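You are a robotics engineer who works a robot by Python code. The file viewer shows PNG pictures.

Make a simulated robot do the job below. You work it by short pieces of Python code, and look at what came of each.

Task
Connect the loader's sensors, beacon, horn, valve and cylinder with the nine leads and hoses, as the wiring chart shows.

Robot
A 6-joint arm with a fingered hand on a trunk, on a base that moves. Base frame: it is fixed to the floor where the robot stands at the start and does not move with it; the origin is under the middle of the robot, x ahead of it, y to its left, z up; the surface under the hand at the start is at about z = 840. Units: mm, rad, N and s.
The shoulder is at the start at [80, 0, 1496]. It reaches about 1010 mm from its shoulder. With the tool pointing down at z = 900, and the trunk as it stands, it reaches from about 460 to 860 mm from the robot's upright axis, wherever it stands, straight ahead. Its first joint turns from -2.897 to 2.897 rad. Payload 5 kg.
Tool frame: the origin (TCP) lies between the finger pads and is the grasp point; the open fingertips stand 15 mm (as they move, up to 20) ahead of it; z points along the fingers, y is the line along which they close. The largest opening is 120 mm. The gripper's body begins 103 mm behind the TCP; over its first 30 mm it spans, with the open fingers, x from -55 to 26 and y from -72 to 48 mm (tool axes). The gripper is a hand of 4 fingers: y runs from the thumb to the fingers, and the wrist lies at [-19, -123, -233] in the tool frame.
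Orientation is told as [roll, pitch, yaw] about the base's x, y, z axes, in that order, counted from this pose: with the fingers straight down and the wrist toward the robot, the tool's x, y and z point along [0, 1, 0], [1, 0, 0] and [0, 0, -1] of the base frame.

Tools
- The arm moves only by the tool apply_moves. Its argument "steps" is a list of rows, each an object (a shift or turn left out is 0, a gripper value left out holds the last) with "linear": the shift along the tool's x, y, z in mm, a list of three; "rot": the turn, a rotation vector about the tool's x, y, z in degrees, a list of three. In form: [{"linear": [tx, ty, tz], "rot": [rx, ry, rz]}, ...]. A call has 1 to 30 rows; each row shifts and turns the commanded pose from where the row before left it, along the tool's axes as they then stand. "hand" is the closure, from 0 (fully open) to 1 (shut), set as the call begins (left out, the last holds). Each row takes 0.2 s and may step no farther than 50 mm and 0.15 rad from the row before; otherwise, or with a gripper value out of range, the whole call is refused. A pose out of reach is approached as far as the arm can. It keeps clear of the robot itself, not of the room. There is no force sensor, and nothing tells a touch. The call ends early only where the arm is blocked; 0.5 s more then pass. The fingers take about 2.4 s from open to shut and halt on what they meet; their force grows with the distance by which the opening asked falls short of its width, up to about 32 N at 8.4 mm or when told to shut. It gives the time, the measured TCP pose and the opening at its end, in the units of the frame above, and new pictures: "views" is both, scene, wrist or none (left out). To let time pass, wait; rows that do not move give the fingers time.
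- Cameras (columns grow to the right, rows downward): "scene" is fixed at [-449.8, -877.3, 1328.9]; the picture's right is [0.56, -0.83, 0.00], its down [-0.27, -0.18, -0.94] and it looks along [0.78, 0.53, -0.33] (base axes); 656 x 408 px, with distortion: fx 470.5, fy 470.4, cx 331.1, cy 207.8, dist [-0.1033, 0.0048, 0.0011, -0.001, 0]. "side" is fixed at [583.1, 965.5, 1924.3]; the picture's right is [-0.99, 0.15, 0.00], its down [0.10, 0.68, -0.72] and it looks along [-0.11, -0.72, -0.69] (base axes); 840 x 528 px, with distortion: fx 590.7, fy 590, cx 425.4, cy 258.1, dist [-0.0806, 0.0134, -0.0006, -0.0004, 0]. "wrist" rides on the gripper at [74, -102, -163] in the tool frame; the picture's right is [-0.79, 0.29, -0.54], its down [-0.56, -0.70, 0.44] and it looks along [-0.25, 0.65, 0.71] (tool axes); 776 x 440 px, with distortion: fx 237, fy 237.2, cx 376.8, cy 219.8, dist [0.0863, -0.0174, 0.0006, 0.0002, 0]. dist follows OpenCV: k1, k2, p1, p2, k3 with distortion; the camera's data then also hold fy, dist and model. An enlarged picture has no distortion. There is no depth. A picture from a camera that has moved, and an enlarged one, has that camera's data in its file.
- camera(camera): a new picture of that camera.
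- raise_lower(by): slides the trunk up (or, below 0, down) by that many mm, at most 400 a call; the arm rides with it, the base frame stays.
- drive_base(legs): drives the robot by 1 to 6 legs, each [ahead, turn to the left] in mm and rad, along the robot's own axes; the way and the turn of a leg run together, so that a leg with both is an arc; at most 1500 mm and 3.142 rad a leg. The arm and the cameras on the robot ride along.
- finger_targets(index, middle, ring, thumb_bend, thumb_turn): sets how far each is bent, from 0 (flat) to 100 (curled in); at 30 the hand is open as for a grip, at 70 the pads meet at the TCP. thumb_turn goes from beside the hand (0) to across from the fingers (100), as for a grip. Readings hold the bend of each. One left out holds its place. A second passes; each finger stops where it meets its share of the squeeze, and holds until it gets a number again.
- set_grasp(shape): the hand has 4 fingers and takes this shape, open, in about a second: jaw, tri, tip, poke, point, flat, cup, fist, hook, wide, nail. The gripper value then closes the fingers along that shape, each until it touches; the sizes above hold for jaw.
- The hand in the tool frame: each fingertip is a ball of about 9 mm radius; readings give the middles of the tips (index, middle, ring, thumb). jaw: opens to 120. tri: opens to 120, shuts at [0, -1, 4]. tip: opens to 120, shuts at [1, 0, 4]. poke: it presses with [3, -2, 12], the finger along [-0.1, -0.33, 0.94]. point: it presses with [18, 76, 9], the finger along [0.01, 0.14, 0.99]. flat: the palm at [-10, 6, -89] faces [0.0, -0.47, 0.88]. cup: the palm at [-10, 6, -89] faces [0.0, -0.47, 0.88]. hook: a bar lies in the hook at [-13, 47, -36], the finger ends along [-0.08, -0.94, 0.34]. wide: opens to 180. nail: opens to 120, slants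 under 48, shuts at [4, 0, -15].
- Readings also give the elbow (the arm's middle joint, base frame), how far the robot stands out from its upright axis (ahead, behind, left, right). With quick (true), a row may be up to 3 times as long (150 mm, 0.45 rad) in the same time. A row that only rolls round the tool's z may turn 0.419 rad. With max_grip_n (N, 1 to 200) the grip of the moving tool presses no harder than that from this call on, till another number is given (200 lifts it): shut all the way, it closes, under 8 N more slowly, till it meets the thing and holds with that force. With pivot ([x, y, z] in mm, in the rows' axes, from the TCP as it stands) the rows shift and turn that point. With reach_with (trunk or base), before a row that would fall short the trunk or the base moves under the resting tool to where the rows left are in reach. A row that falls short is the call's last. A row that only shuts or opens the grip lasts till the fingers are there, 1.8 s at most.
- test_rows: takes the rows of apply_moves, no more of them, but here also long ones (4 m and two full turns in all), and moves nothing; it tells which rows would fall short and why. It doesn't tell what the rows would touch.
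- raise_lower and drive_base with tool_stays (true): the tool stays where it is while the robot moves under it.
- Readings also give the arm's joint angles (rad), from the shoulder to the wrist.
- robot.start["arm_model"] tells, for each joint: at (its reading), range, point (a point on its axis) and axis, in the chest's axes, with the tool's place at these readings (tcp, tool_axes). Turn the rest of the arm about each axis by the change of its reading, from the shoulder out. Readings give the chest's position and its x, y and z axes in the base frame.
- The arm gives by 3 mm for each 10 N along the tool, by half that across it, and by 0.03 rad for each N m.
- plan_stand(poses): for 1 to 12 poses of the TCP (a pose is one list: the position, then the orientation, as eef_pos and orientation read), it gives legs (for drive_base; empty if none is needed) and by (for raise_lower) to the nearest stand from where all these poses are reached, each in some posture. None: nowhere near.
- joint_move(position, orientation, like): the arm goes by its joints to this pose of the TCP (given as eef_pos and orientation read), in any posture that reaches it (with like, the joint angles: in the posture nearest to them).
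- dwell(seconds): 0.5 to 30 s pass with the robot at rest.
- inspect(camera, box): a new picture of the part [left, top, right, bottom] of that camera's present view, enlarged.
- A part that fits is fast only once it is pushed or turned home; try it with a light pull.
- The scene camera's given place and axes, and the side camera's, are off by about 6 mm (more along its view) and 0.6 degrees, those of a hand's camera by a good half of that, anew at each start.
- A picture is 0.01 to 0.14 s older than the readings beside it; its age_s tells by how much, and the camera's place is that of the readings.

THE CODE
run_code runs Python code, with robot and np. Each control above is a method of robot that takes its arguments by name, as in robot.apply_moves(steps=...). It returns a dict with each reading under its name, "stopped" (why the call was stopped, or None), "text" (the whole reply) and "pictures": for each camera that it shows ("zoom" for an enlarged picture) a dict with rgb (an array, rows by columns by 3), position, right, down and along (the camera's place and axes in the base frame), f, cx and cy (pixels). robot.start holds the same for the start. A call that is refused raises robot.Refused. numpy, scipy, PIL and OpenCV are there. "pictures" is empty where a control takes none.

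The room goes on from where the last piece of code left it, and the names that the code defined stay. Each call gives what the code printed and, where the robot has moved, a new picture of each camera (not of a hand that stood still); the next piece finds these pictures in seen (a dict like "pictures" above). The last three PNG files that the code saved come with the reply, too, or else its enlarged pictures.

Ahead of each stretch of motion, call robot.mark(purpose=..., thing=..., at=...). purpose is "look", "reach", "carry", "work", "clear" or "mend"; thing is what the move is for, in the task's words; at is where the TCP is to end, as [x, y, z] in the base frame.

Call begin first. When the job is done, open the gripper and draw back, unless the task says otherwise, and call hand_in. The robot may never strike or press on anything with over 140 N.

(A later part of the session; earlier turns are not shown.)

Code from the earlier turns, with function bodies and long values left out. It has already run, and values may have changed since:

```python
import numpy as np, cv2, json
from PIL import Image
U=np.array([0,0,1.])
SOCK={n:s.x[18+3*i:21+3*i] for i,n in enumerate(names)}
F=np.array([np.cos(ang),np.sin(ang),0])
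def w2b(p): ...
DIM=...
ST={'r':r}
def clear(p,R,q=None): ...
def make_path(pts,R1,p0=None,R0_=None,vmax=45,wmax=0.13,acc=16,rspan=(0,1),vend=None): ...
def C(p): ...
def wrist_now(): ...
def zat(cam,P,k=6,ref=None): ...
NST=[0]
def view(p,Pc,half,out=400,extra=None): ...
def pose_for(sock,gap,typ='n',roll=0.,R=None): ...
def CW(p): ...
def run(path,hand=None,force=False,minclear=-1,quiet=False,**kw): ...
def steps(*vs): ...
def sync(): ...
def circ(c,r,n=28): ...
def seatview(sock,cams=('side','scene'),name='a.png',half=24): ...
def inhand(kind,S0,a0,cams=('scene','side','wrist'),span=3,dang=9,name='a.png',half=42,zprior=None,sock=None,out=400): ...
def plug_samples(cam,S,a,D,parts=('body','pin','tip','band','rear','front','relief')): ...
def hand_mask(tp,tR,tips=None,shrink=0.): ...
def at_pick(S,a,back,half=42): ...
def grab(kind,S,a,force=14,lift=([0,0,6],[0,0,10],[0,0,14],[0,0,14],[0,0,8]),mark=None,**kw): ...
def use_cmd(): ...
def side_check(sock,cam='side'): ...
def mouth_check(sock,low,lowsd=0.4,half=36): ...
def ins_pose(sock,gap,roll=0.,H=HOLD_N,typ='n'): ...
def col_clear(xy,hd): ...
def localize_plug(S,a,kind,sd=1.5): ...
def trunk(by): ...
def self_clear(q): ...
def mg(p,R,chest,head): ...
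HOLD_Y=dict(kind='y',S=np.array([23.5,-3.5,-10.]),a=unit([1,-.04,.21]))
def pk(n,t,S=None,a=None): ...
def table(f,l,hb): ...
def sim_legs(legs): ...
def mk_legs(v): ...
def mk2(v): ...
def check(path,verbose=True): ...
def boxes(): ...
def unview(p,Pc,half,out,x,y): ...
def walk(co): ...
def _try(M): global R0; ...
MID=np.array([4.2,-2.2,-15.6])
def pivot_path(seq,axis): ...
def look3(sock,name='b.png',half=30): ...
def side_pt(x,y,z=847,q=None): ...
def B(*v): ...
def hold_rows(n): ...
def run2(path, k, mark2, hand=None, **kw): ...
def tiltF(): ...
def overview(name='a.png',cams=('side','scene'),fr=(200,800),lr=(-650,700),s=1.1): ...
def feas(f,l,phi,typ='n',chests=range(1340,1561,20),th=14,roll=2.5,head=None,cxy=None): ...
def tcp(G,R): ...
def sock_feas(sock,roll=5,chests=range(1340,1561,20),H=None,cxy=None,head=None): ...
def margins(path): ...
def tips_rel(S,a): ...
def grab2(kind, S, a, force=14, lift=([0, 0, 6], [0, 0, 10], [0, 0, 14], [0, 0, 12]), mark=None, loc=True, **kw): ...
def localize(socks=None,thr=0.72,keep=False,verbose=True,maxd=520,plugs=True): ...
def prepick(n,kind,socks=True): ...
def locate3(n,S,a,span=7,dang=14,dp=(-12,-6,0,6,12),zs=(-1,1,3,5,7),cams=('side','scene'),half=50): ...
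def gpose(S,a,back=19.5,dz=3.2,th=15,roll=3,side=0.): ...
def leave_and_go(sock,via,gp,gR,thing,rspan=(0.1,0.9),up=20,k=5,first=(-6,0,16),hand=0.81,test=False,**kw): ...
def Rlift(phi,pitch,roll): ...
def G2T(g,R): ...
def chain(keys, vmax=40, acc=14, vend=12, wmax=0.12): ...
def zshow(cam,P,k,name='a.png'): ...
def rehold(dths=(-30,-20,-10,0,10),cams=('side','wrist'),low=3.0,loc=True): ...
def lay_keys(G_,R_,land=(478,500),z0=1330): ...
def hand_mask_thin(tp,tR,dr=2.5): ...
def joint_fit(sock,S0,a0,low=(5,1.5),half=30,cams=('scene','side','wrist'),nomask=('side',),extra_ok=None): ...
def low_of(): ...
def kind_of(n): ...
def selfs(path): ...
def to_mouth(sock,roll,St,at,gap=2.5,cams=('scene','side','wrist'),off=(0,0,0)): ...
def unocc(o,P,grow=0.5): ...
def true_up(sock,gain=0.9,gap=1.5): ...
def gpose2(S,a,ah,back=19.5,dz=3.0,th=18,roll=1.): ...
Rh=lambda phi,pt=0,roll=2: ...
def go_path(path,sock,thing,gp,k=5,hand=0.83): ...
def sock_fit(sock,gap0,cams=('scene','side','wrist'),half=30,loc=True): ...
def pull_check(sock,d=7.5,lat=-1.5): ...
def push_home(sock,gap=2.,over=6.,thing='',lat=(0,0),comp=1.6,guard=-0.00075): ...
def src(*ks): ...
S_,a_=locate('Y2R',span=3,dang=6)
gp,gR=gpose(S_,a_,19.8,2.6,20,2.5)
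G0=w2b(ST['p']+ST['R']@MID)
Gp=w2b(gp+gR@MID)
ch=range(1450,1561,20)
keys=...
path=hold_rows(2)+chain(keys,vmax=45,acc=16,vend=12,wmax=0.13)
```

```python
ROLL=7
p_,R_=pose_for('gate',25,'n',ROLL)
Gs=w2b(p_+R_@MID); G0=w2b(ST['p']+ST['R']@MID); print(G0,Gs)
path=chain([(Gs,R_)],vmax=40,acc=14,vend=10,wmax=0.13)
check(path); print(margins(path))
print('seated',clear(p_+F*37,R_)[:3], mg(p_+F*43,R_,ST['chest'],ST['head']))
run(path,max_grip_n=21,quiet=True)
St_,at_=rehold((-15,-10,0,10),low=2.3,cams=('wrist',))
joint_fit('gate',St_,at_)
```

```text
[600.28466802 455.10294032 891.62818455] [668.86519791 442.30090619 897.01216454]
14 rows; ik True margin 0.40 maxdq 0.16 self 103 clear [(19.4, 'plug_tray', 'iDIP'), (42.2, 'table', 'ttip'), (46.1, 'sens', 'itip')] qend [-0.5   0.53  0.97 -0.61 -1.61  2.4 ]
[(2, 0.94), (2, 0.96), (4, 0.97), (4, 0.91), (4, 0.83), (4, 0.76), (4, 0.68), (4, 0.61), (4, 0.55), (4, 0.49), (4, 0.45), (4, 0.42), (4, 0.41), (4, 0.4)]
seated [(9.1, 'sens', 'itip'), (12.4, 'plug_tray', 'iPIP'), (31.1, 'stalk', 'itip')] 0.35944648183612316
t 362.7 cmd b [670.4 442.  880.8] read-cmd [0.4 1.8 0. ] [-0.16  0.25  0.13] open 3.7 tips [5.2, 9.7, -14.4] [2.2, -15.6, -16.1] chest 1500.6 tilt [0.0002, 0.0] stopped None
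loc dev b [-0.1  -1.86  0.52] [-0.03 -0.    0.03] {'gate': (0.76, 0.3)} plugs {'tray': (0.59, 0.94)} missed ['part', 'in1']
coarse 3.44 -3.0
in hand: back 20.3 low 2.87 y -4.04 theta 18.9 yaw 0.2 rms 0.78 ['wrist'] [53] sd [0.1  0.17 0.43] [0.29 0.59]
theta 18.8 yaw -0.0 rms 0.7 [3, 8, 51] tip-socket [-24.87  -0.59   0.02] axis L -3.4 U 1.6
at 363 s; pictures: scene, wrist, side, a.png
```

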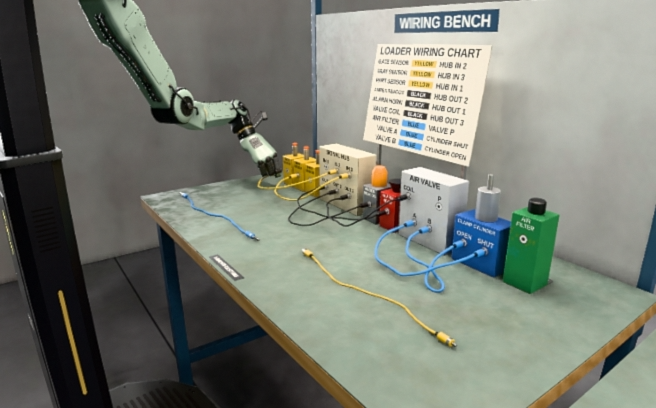

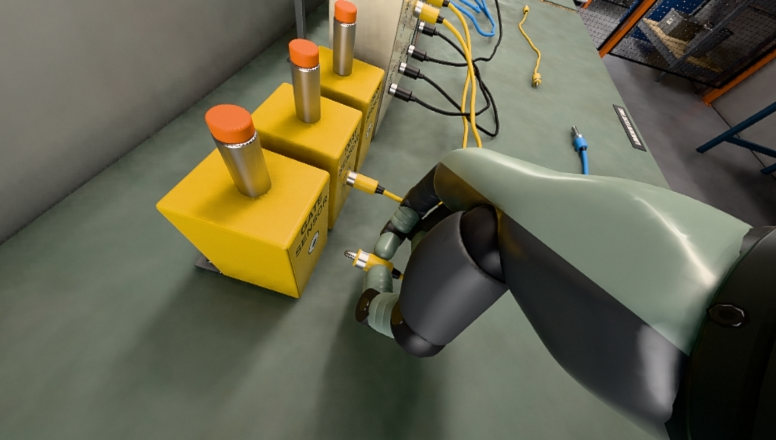

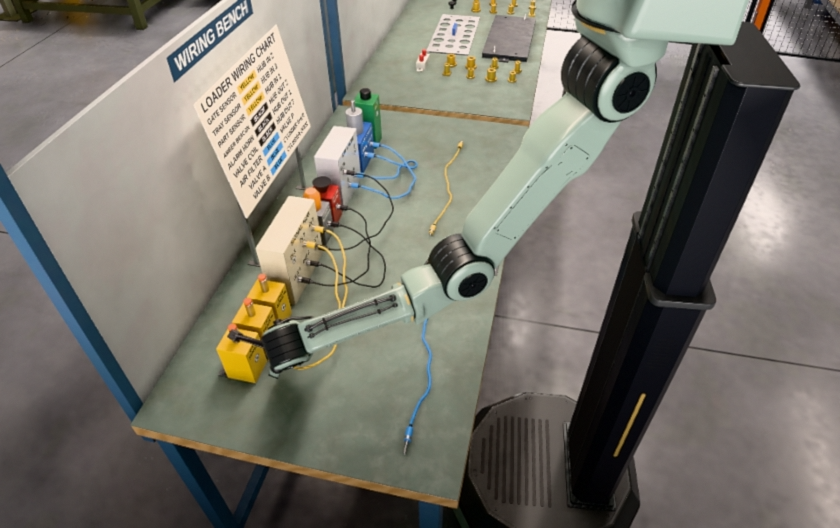

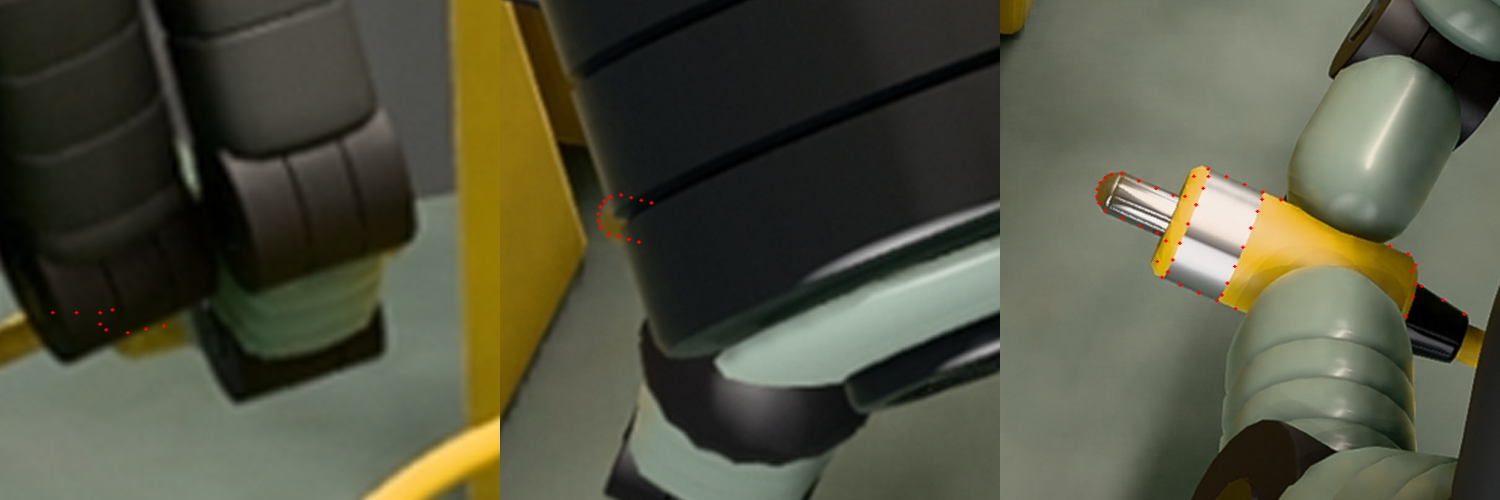

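```python
St_,at_=joint_fit('gate',St_,at_,low=(2.8,0.7),cams=('side','wrist'))[:2] if False else (St_,at_)
r_=to_mouth('gate',ROLL,St_,at_,gap=2.5,cams=('scene','side','wrist'))
```

```text
low,back (2.87, 20.3)
true-cmd [-0.85  0.54  0.82] [-0.02  0.3   0.24]
seated clear [(9.1, 'sens', 'iDIP'), (11.3, 'plug_tray', 'iDIP'), (31.1, 'stalk', 'iDIP')]
t 364.1 cmd b [691.7 440.9 881.3] read-cmd [1.  1.  0.3] [ 0.05  0.07 -0.35] open 3.6 tips [5.2, 9.7, -14.4] [2.2, -15.6, -16.1] chest 1500.6 tilt [0.0001, -0.0001] stopped None
loc dev b [ 0.56 -0.65  0.61] [-0.02 -0.01  0.01] {} plugs {'tray': (0.34, 0.1)} missed ['gate']
pose from command
theta 18.0 yaw -0.4 rms 0.71 [5, 14, 47] tip-socket [-2.56 -0.66 -1.58] axis L 0.5 U 1.0
at 364 s; pictures: scene, wrist, side, a.png
```

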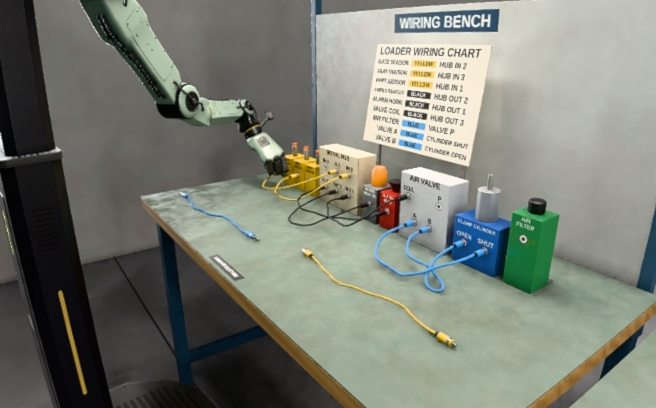

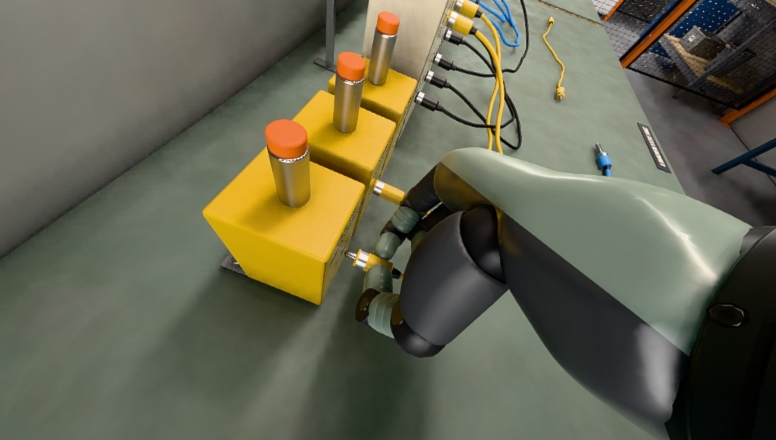

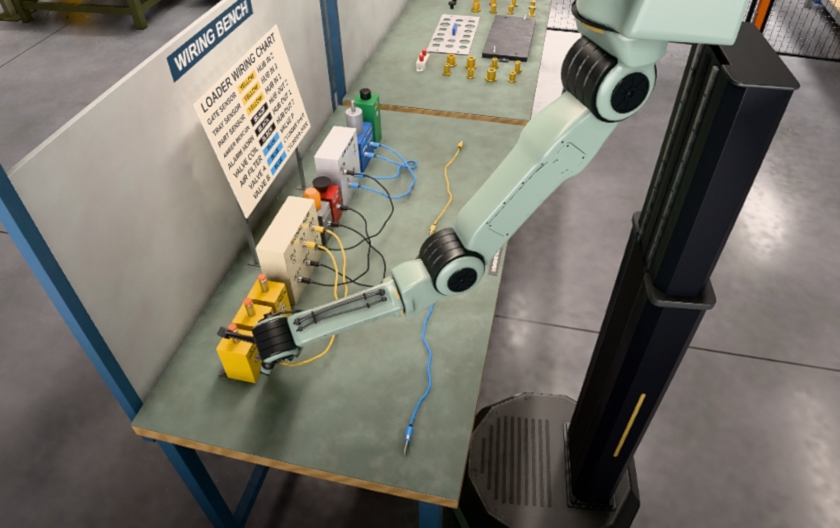

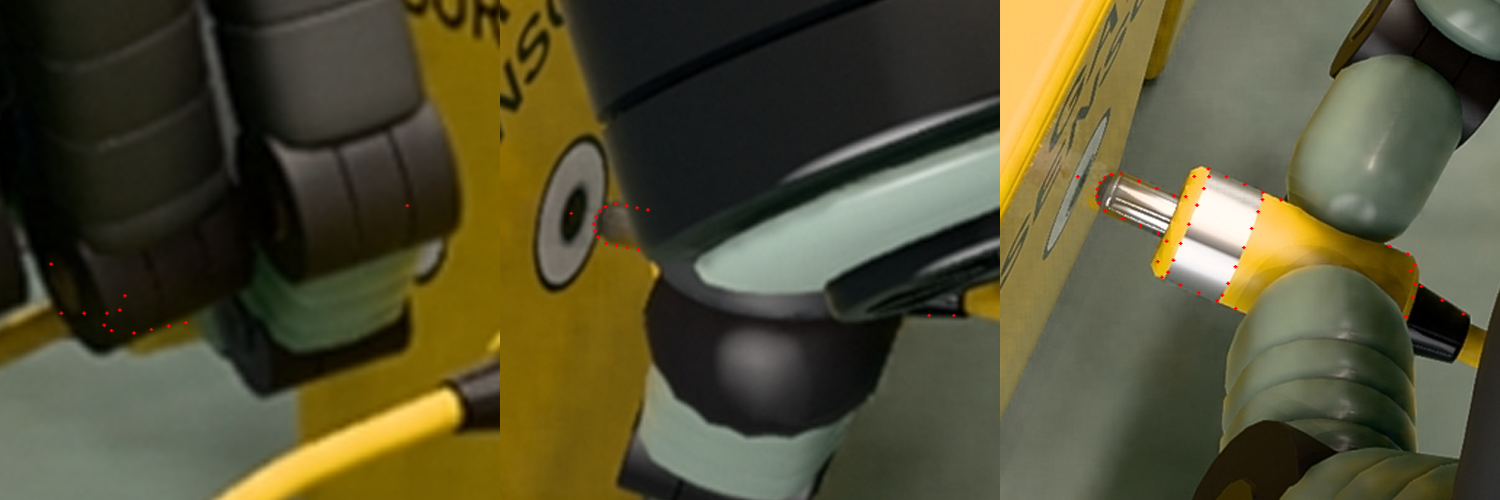

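```python
push_home('gate',gap=2.5,over=8,thing='yellow plug into GATE SENSOR',lat=(0.0,0.6),comp=1.2)
```

```text
t 365.6 cmd b [698.  440.9 881.9] read-cmd [ 0.4  1.5 -0.7] [ 0.16 -0.05 -0.25] open 3.9 tips [6.3, 9.6, -13.1] [2.6, -15.1, -16.1] chest 1500.5 tilt [-0.0002, 0.0003] stopped None
tilt change -0.0004 finger change 1.3
t 367.1 cmd b [712.2 442.1 881.9] read-cmd [-6.2  0.1 -1.2] [-0.18 -0.05 -0.25] open 4.0 tips [5.3, 9.6, -14.1] [0.3, -14.5, -17.2] chest 1500.5 tilt [-0.0018, 0.0011] stopped None
tilt change -0.0022
at 367 s; pictures: scene, wrist, side, b.png
```

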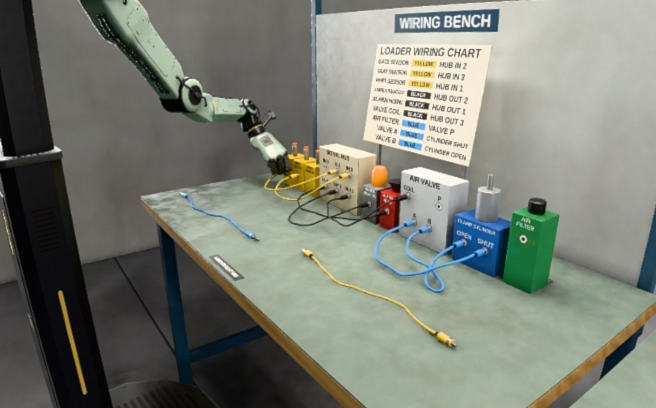

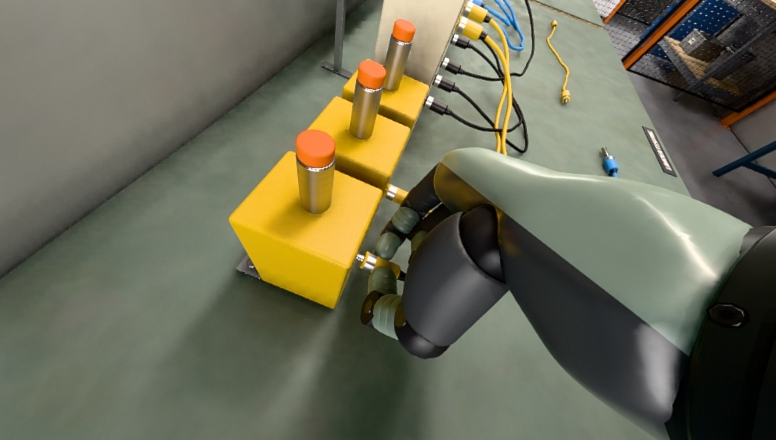

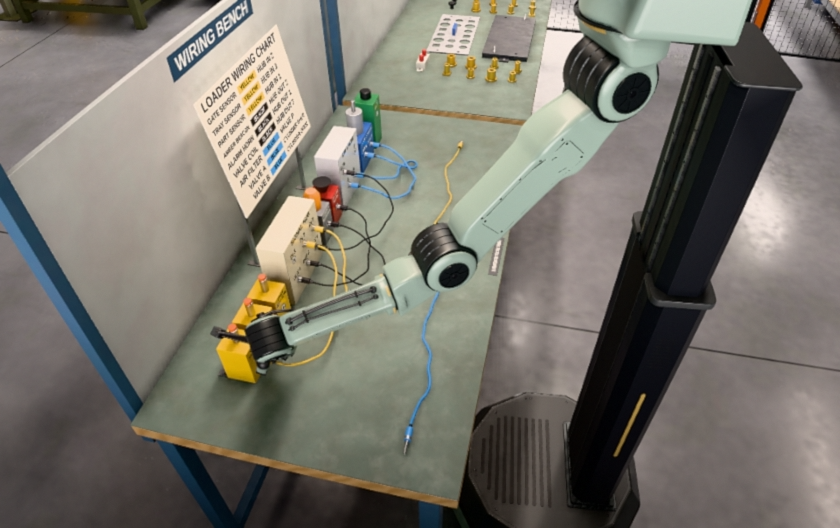

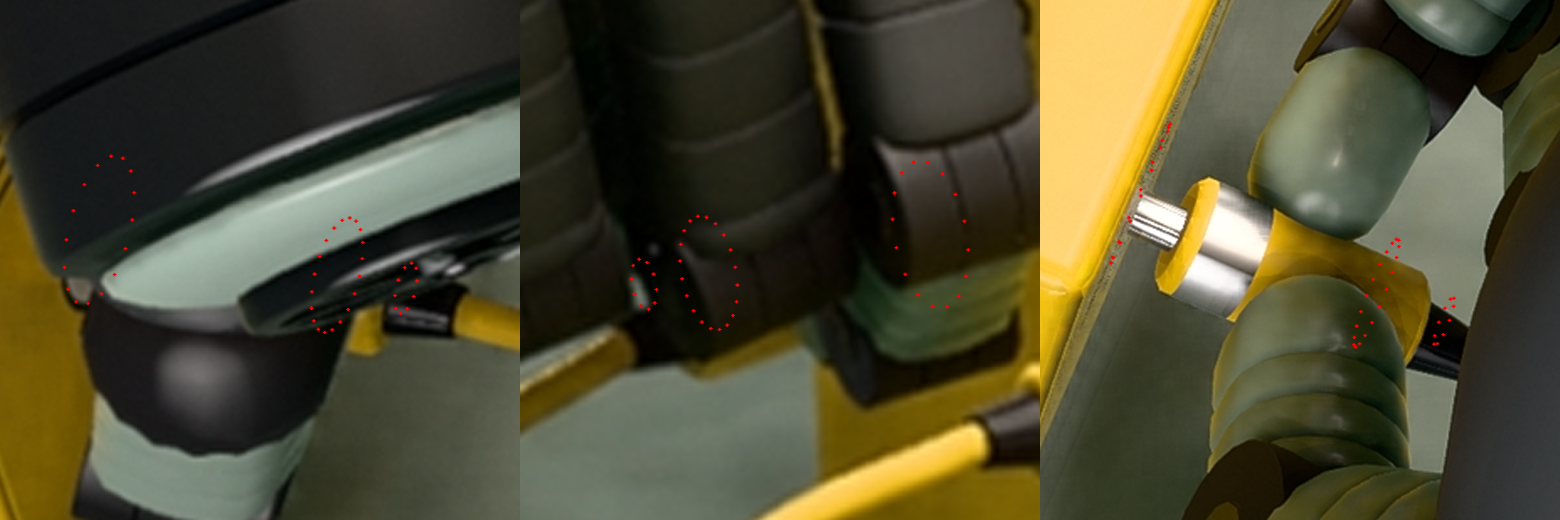

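```python
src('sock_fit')
sock_fit('gate',5.5,cams=('side','wrist'))
```

```text
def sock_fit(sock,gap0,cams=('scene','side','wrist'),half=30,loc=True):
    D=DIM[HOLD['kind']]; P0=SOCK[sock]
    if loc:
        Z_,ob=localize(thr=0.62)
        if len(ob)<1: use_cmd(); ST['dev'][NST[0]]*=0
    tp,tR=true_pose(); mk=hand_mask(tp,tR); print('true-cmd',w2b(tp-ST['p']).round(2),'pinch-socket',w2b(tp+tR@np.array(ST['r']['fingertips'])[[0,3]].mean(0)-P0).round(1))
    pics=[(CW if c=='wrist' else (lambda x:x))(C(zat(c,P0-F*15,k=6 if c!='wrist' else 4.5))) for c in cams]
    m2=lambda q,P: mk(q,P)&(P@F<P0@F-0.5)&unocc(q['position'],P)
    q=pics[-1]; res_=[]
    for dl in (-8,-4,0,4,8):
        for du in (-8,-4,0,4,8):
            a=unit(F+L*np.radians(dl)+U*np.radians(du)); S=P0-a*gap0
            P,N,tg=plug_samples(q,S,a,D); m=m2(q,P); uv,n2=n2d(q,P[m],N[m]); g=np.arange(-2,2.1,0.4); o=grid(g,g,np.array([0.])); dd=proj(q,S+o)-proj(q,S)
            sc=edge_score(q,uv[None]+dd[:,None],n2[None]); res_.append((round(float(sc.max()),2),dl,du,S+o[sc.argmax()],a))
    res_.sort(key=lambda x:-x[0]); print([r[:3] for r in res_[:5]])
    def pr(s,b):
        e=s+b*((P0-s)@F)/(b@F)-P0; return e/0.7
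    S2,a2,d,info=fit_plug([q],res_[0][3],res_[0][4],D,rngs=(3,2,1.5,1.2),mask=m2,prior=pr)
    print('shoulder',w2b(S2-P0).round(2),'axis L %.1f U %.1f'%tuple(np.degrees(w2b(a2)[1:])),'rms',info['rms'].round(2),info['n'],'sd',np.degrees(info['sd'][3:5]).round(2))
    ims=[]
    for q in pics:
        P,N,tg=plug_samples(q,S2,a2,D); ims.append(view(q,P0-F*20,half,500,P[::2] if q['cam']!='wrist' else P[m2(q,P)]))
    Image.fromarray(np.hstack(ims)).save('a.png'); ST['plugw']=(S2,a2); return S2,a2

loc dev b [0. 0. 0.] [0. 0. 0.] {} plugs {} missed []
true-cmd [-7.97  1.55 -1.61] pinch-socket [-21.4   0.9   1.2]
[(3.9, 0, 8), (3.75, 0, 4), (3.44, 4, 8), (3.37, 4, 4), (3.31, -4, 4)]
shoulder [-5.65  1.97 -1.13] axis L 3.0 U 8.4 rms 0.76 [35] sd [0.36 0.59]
at 367 s; pictures: a.png
```

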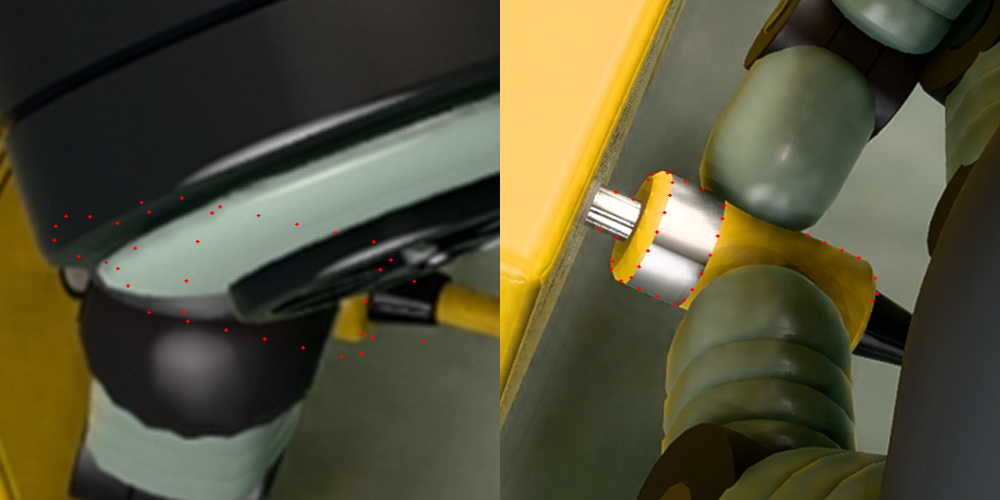

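```python
robot.mark(purpose='work',thing='straighten the yellow plug in GATE SENSOR',at=(ST['p']+B(-8,0,3)).tolist())
run(steps([-4,0,0.5],[-3,0,1.3],[-1,0,1.2]),quiet=True,minclear=-10)
print(tiltF()-ST['t0'])
sock_fit('gate',5.5,cams=('scene','side','wrist'))
```

```text
t 368.1 cmd b [704.2 442.1 884.9] read-cmd [ 0.   0.6 -0.2] [ 0.16  0.01 -0.3 ] open 3.9 tips [5.3, 9.6, -14.1] [1.4, -14.0, -16.6] chest 1500.1 tilt [0.0, 0.0002] stopped None
-0.0002017223214202154
loc dev b [0. 0. 0.] [0. 0. 0.] {} plugs {} missed []
true-cmd [ 0.67 -0.24 -0.45] pinch-socket [-20.1  -1.2   5.3]
[(4.01, 0, 0), (3.72, 0, 4), (3.54, 0, -4), (3.52, 4, 4), (3.45, -4, -8)]
shoulder [-3.83 -0.36  0.76] axis L 1.9 U 2.7 rms 0.67 [33] sd [0.34 0.62]
at 368 s; pictures: scene, wrist, side, a.png
```

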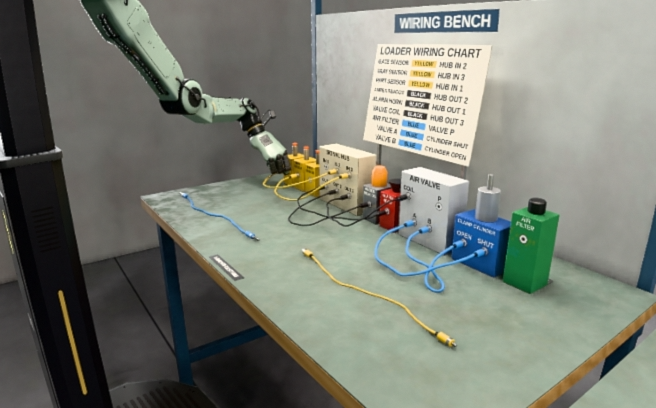

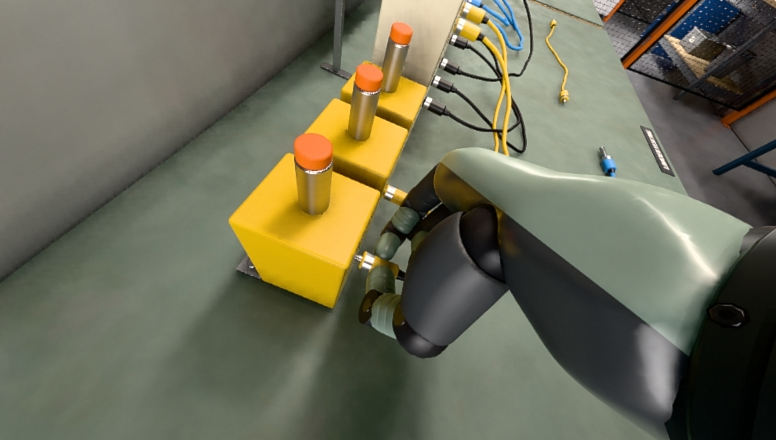

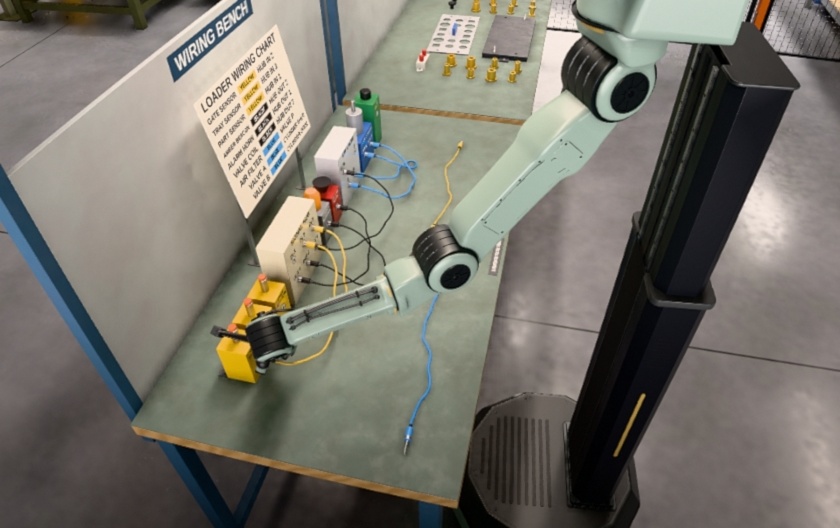

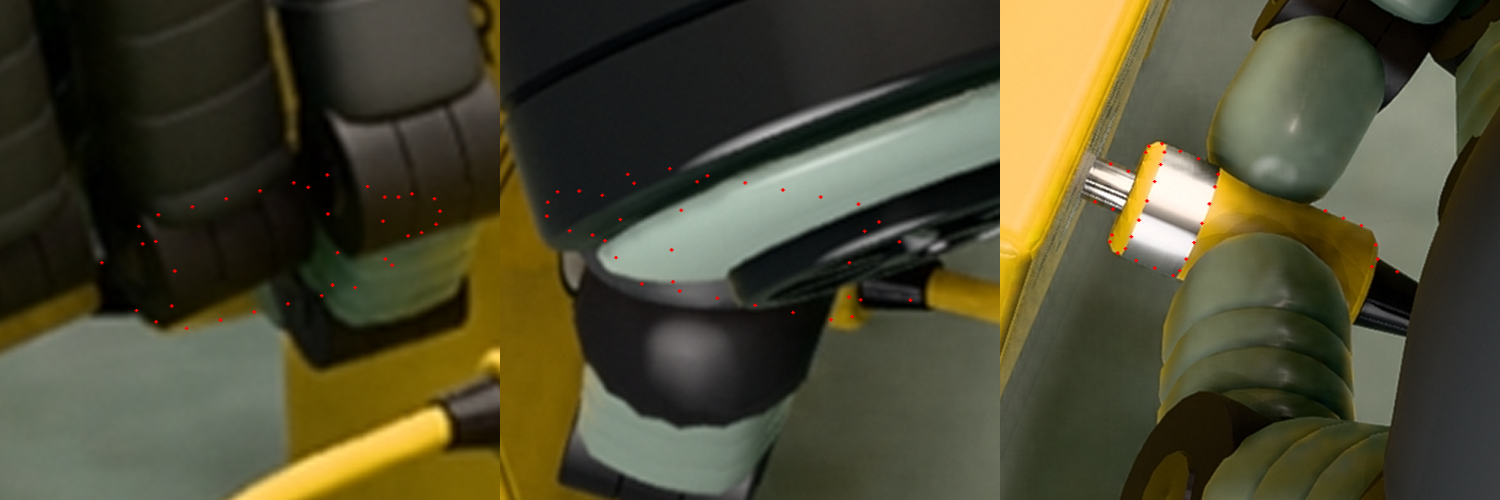

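```python
robot.mark(purpose='work',thing='yellow plug into GATE SENSOR',at=(ST['p']+B(12,0,1.5)).tolist())
run(steps([2.4,0,0.5],[2.4,0,0.5],[2.4,0,0.3],[2.4,0,0.2],[2.4,0,0]),quiet=True,minclear=-10)
print(tiltF()-ST['t0'])
use_cmd(); ST['dev'][NST[0]]*=0; look3('gate')
```

```text
t 369.5 cmd b [716.2 442.1 886.4] read-cmd [-4.3  1.1 -1.7] [-0.07  0.12 -0.29] open 4.0 tips [5.3, 9.6, -14.1] [-1.8, -13.6, -16.7] chest 1499.6 tilt [-0.0012, 0.0005] stopped None
-0.0014289966258430608
at 369 s; pictures: scene, wrist, side, b.png
```

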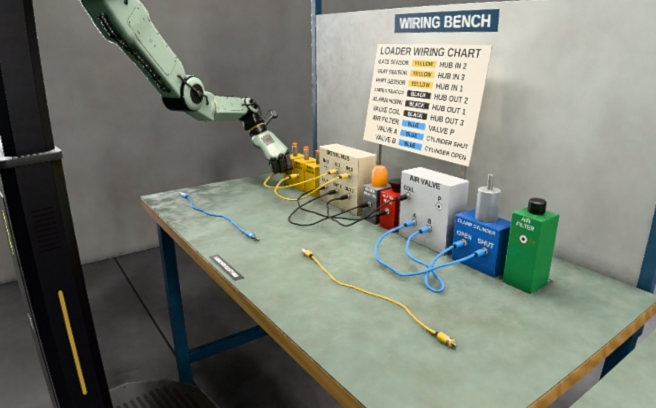

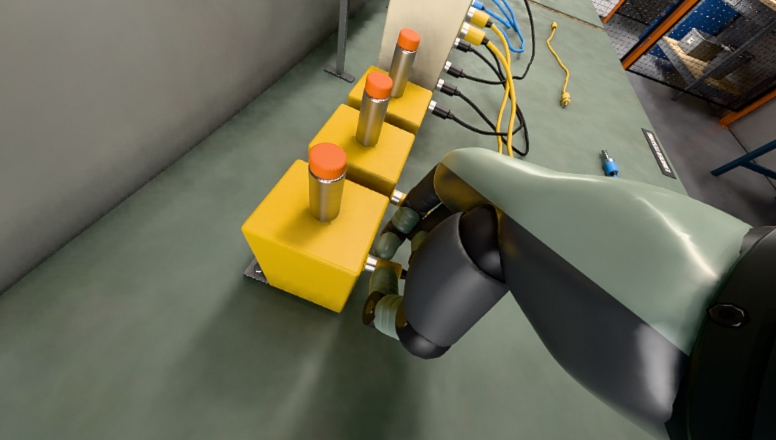

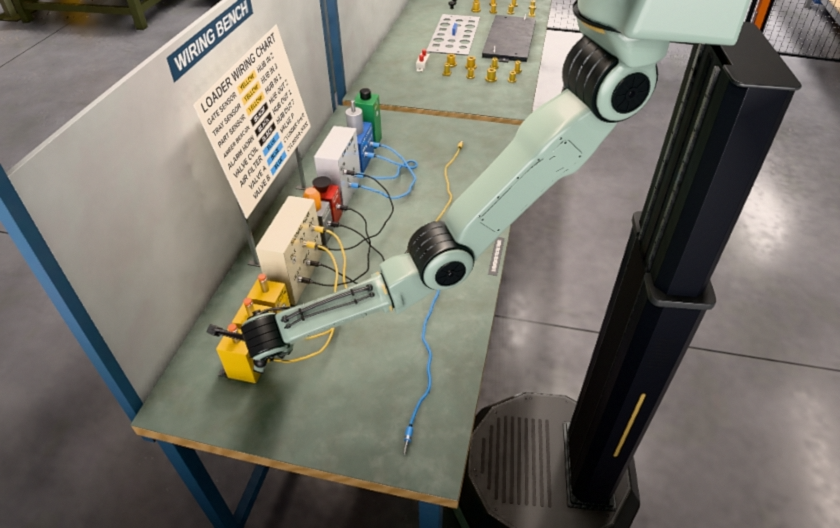

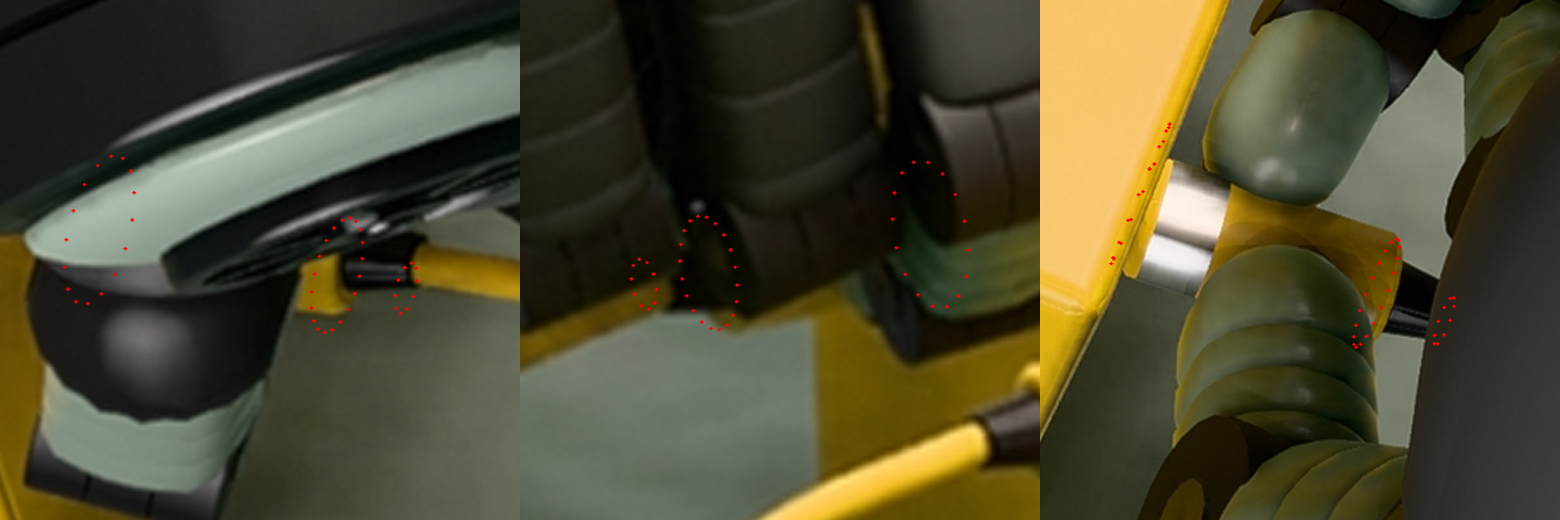

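```python
robot.mark(purpose='work',thing='light pull on the plug in GATE SENSOR',at=(ST['p']+B(-8,0,-2)).tolist())
run(steps([-3.2,0,-0.8],[-2.8,0,-0.8],[-2.2,0,-0.6]),quiet=True,minclear=-10)
print(tiltF()-ST['t0']); look3('gate')
```

```text
t 370.6 cmd b [708.  442.1 884.2] read-cmd [2.3 0.9 1.5] [ 0.05 -0.05 -0.31] open 3.8 tips [6.0, 10.6, -13.5] [2.3, -14.5, -17.7] chest 1500.6 tilt [0.0, 0.0] stopped None
-0.0001293954394432615
at 371 s; pictures: scene, wrist, side, b.png
```

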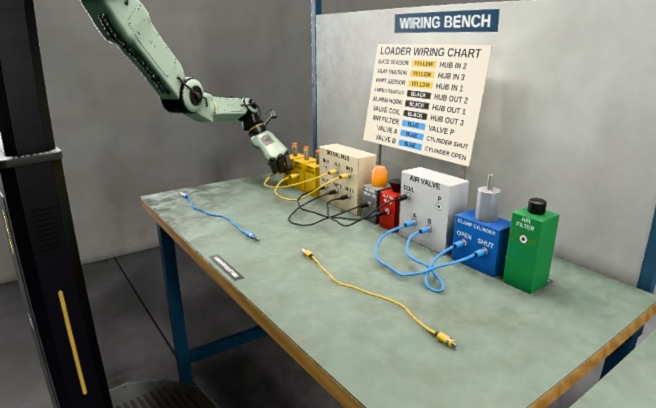

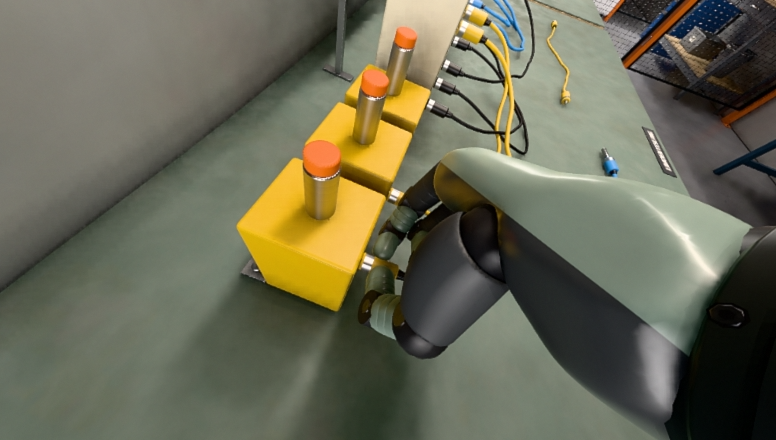

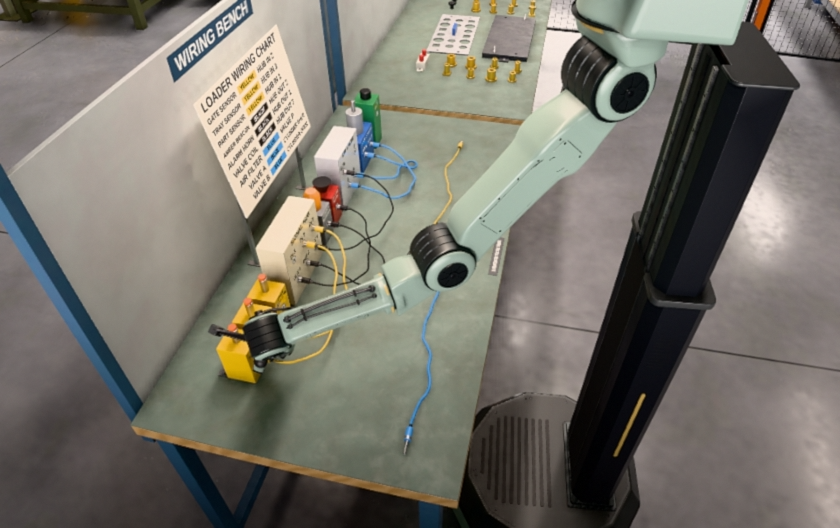

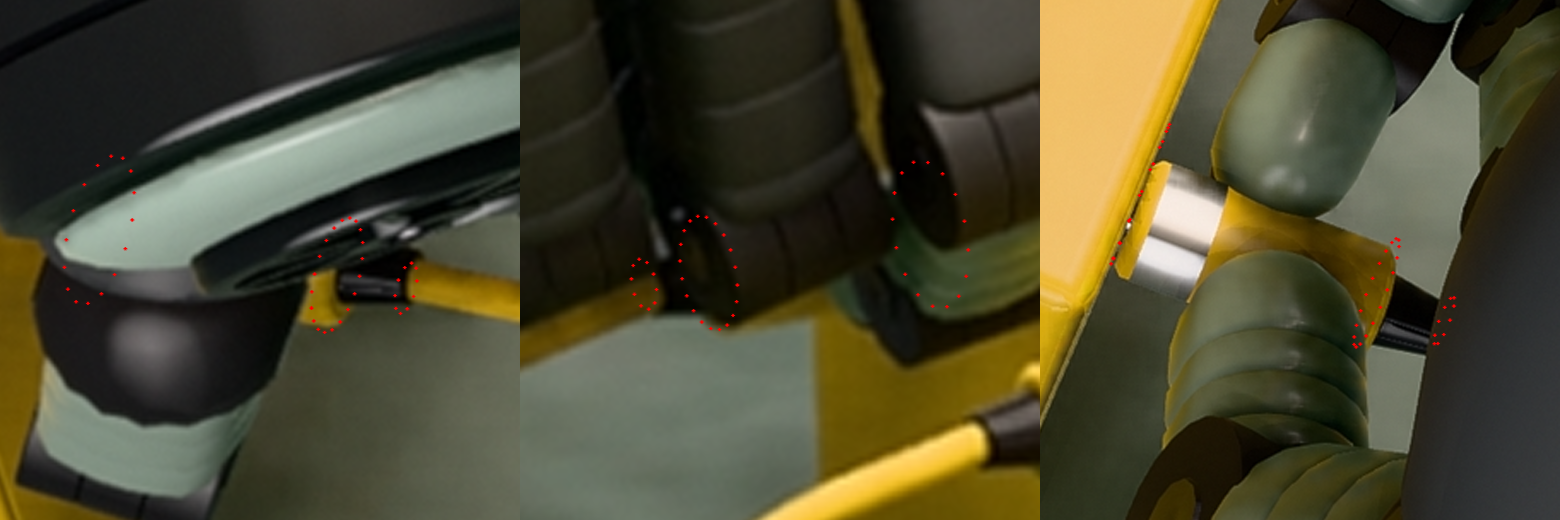

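```python
run(steps([-1.3,0,0],[-1.2,0,0]),quiet=True,minclear=-10)
print(tiltF()-ST['t0']); look3('gate')
```

```text
t 371.5 cmd b [705.5 442.1 884.2] read-cmd [ 3.6 -0.8 -0.2] [ 0.05 -0.05 -0.31] open 3.5 tips [6.0, 10.6, -13.5] [2.3, -14.5, -17.7] chest 1500.7 tilt [0.0004, 0.0] stopped None
0.00024353255437587666
at 372 s; pictures: scene, wrist, side, b.png
```

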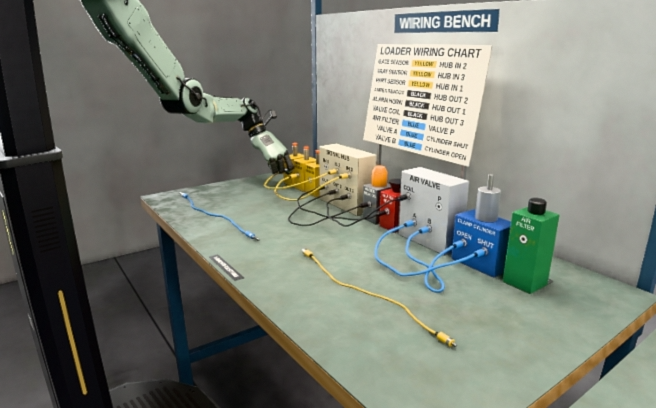

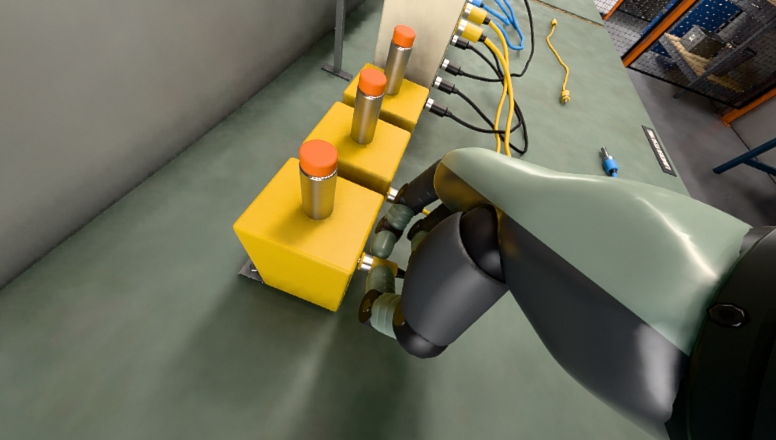

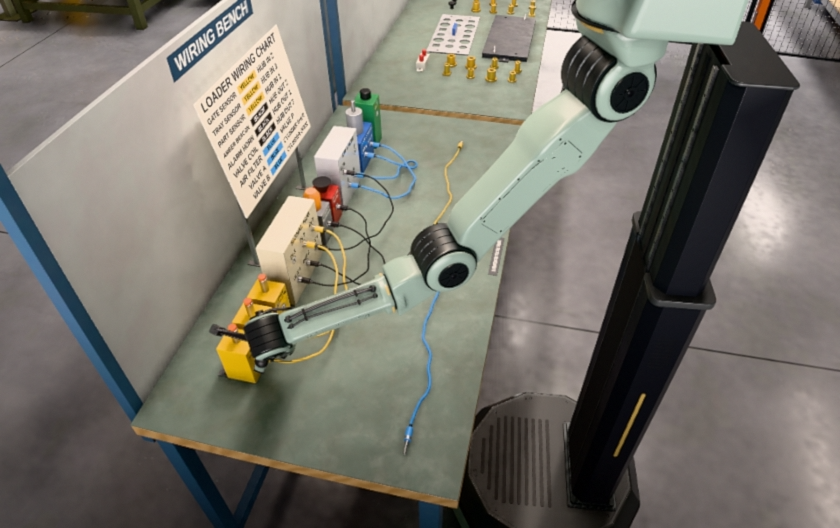

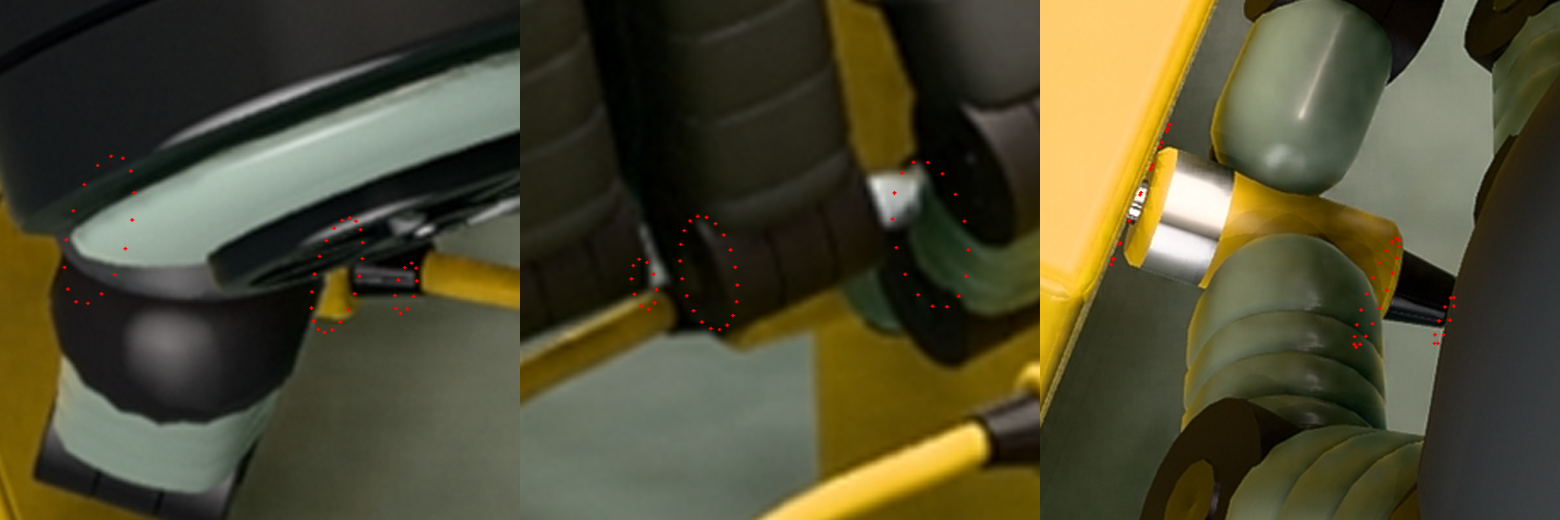

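```python
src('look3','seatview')
ims=[]
for s in ('tray','gate','out1','in2'):
    q=C(zat('side',SOCK[s]-F*15,k=6))
    D=DIM['y']
    P,N,tg=plug_samples(q,SOCK[s],F,D)
    ims.append(view(q,SOCK[s]-F*20,26,400,P[::2]))
w=wrist_now()
im2=[]
for s in ('gate','out1','in2','out2'):
    q=CW(C(zat('wrist',SOCK[s]-F*10,k=6)))
    im2.append(view(q,SOCK[s]-F*10,18,400))
Image.fromarray(np.vstack([np.hstack(ims),np.hstack(im2)])).save('a.png')
```

```text
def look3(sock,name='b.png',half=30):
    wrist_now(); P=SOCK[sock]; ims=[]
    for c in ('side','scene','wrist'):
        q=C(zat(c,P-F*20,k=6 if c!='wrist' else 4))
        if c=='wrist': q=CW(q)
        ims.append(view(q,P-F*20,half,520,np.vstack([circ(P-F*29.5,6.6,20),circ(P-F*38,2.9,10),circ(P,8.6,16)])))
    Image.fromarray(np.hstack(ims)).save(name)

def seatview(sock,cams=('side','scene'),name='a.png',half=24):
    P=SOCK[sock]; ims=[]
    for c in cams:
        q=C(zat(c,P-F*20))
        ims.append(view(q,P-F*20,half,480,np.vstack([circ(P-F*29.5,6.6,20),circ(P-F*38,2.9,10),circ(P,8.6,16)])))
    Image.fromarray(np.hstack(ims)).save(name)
at 372 s; pictures: a.png
```

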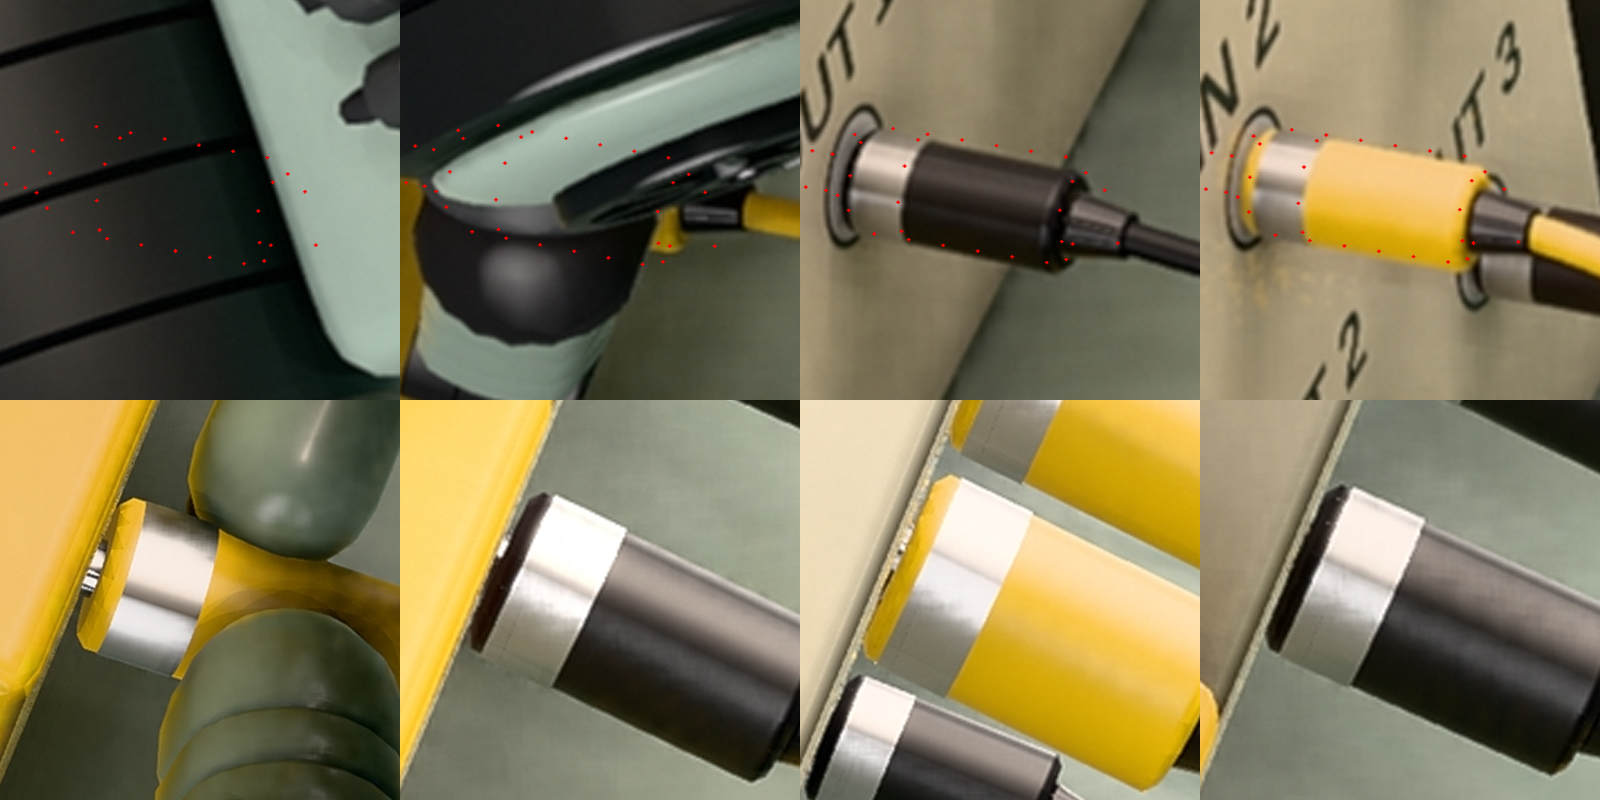

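```python
robot.mark(purpose='clear',thing='plug seated in gate',at=(ST['p']+B(-8,0,17)).tolist())
run(hold_rows(2),hand=0.84,max_grip_n=14,quiet=True,minclear=-10)
wrist_now()
ims=[]
for s in ('gate','out1'):
    q=C(zat('side',SOCK[s]-F*15,k=6))
    P,N,tg=plug_samples(q,SOCK[s],F,DIM['y'])
    ims.append(view(q,SOCK[s]-F*20,26,400,P[::2]))
for s in ('gate','out1'):
    q=CW(C(zat('wrist',SOCK[s]-F*10,k=6)))
    ims.append(view(q,SOCK[s]-F*10,18,400))
Image.fromarray(np.hstack(ims)).save('a.png')
```

```text
t 373.3 cmd b [705.5 442.1 884.2] read-cmd [ 2.2 -0.6  1.2] [ 0.05 -0.05 -0.31] open 20.3 tips [5.4, 19.6, -14.3] [1.2, -20.3, -16.0] chest 1500.6 tilt [0.0001, 0.0001] stopped None
at 373 s; pictures: scene, wrist, side, a.png
```

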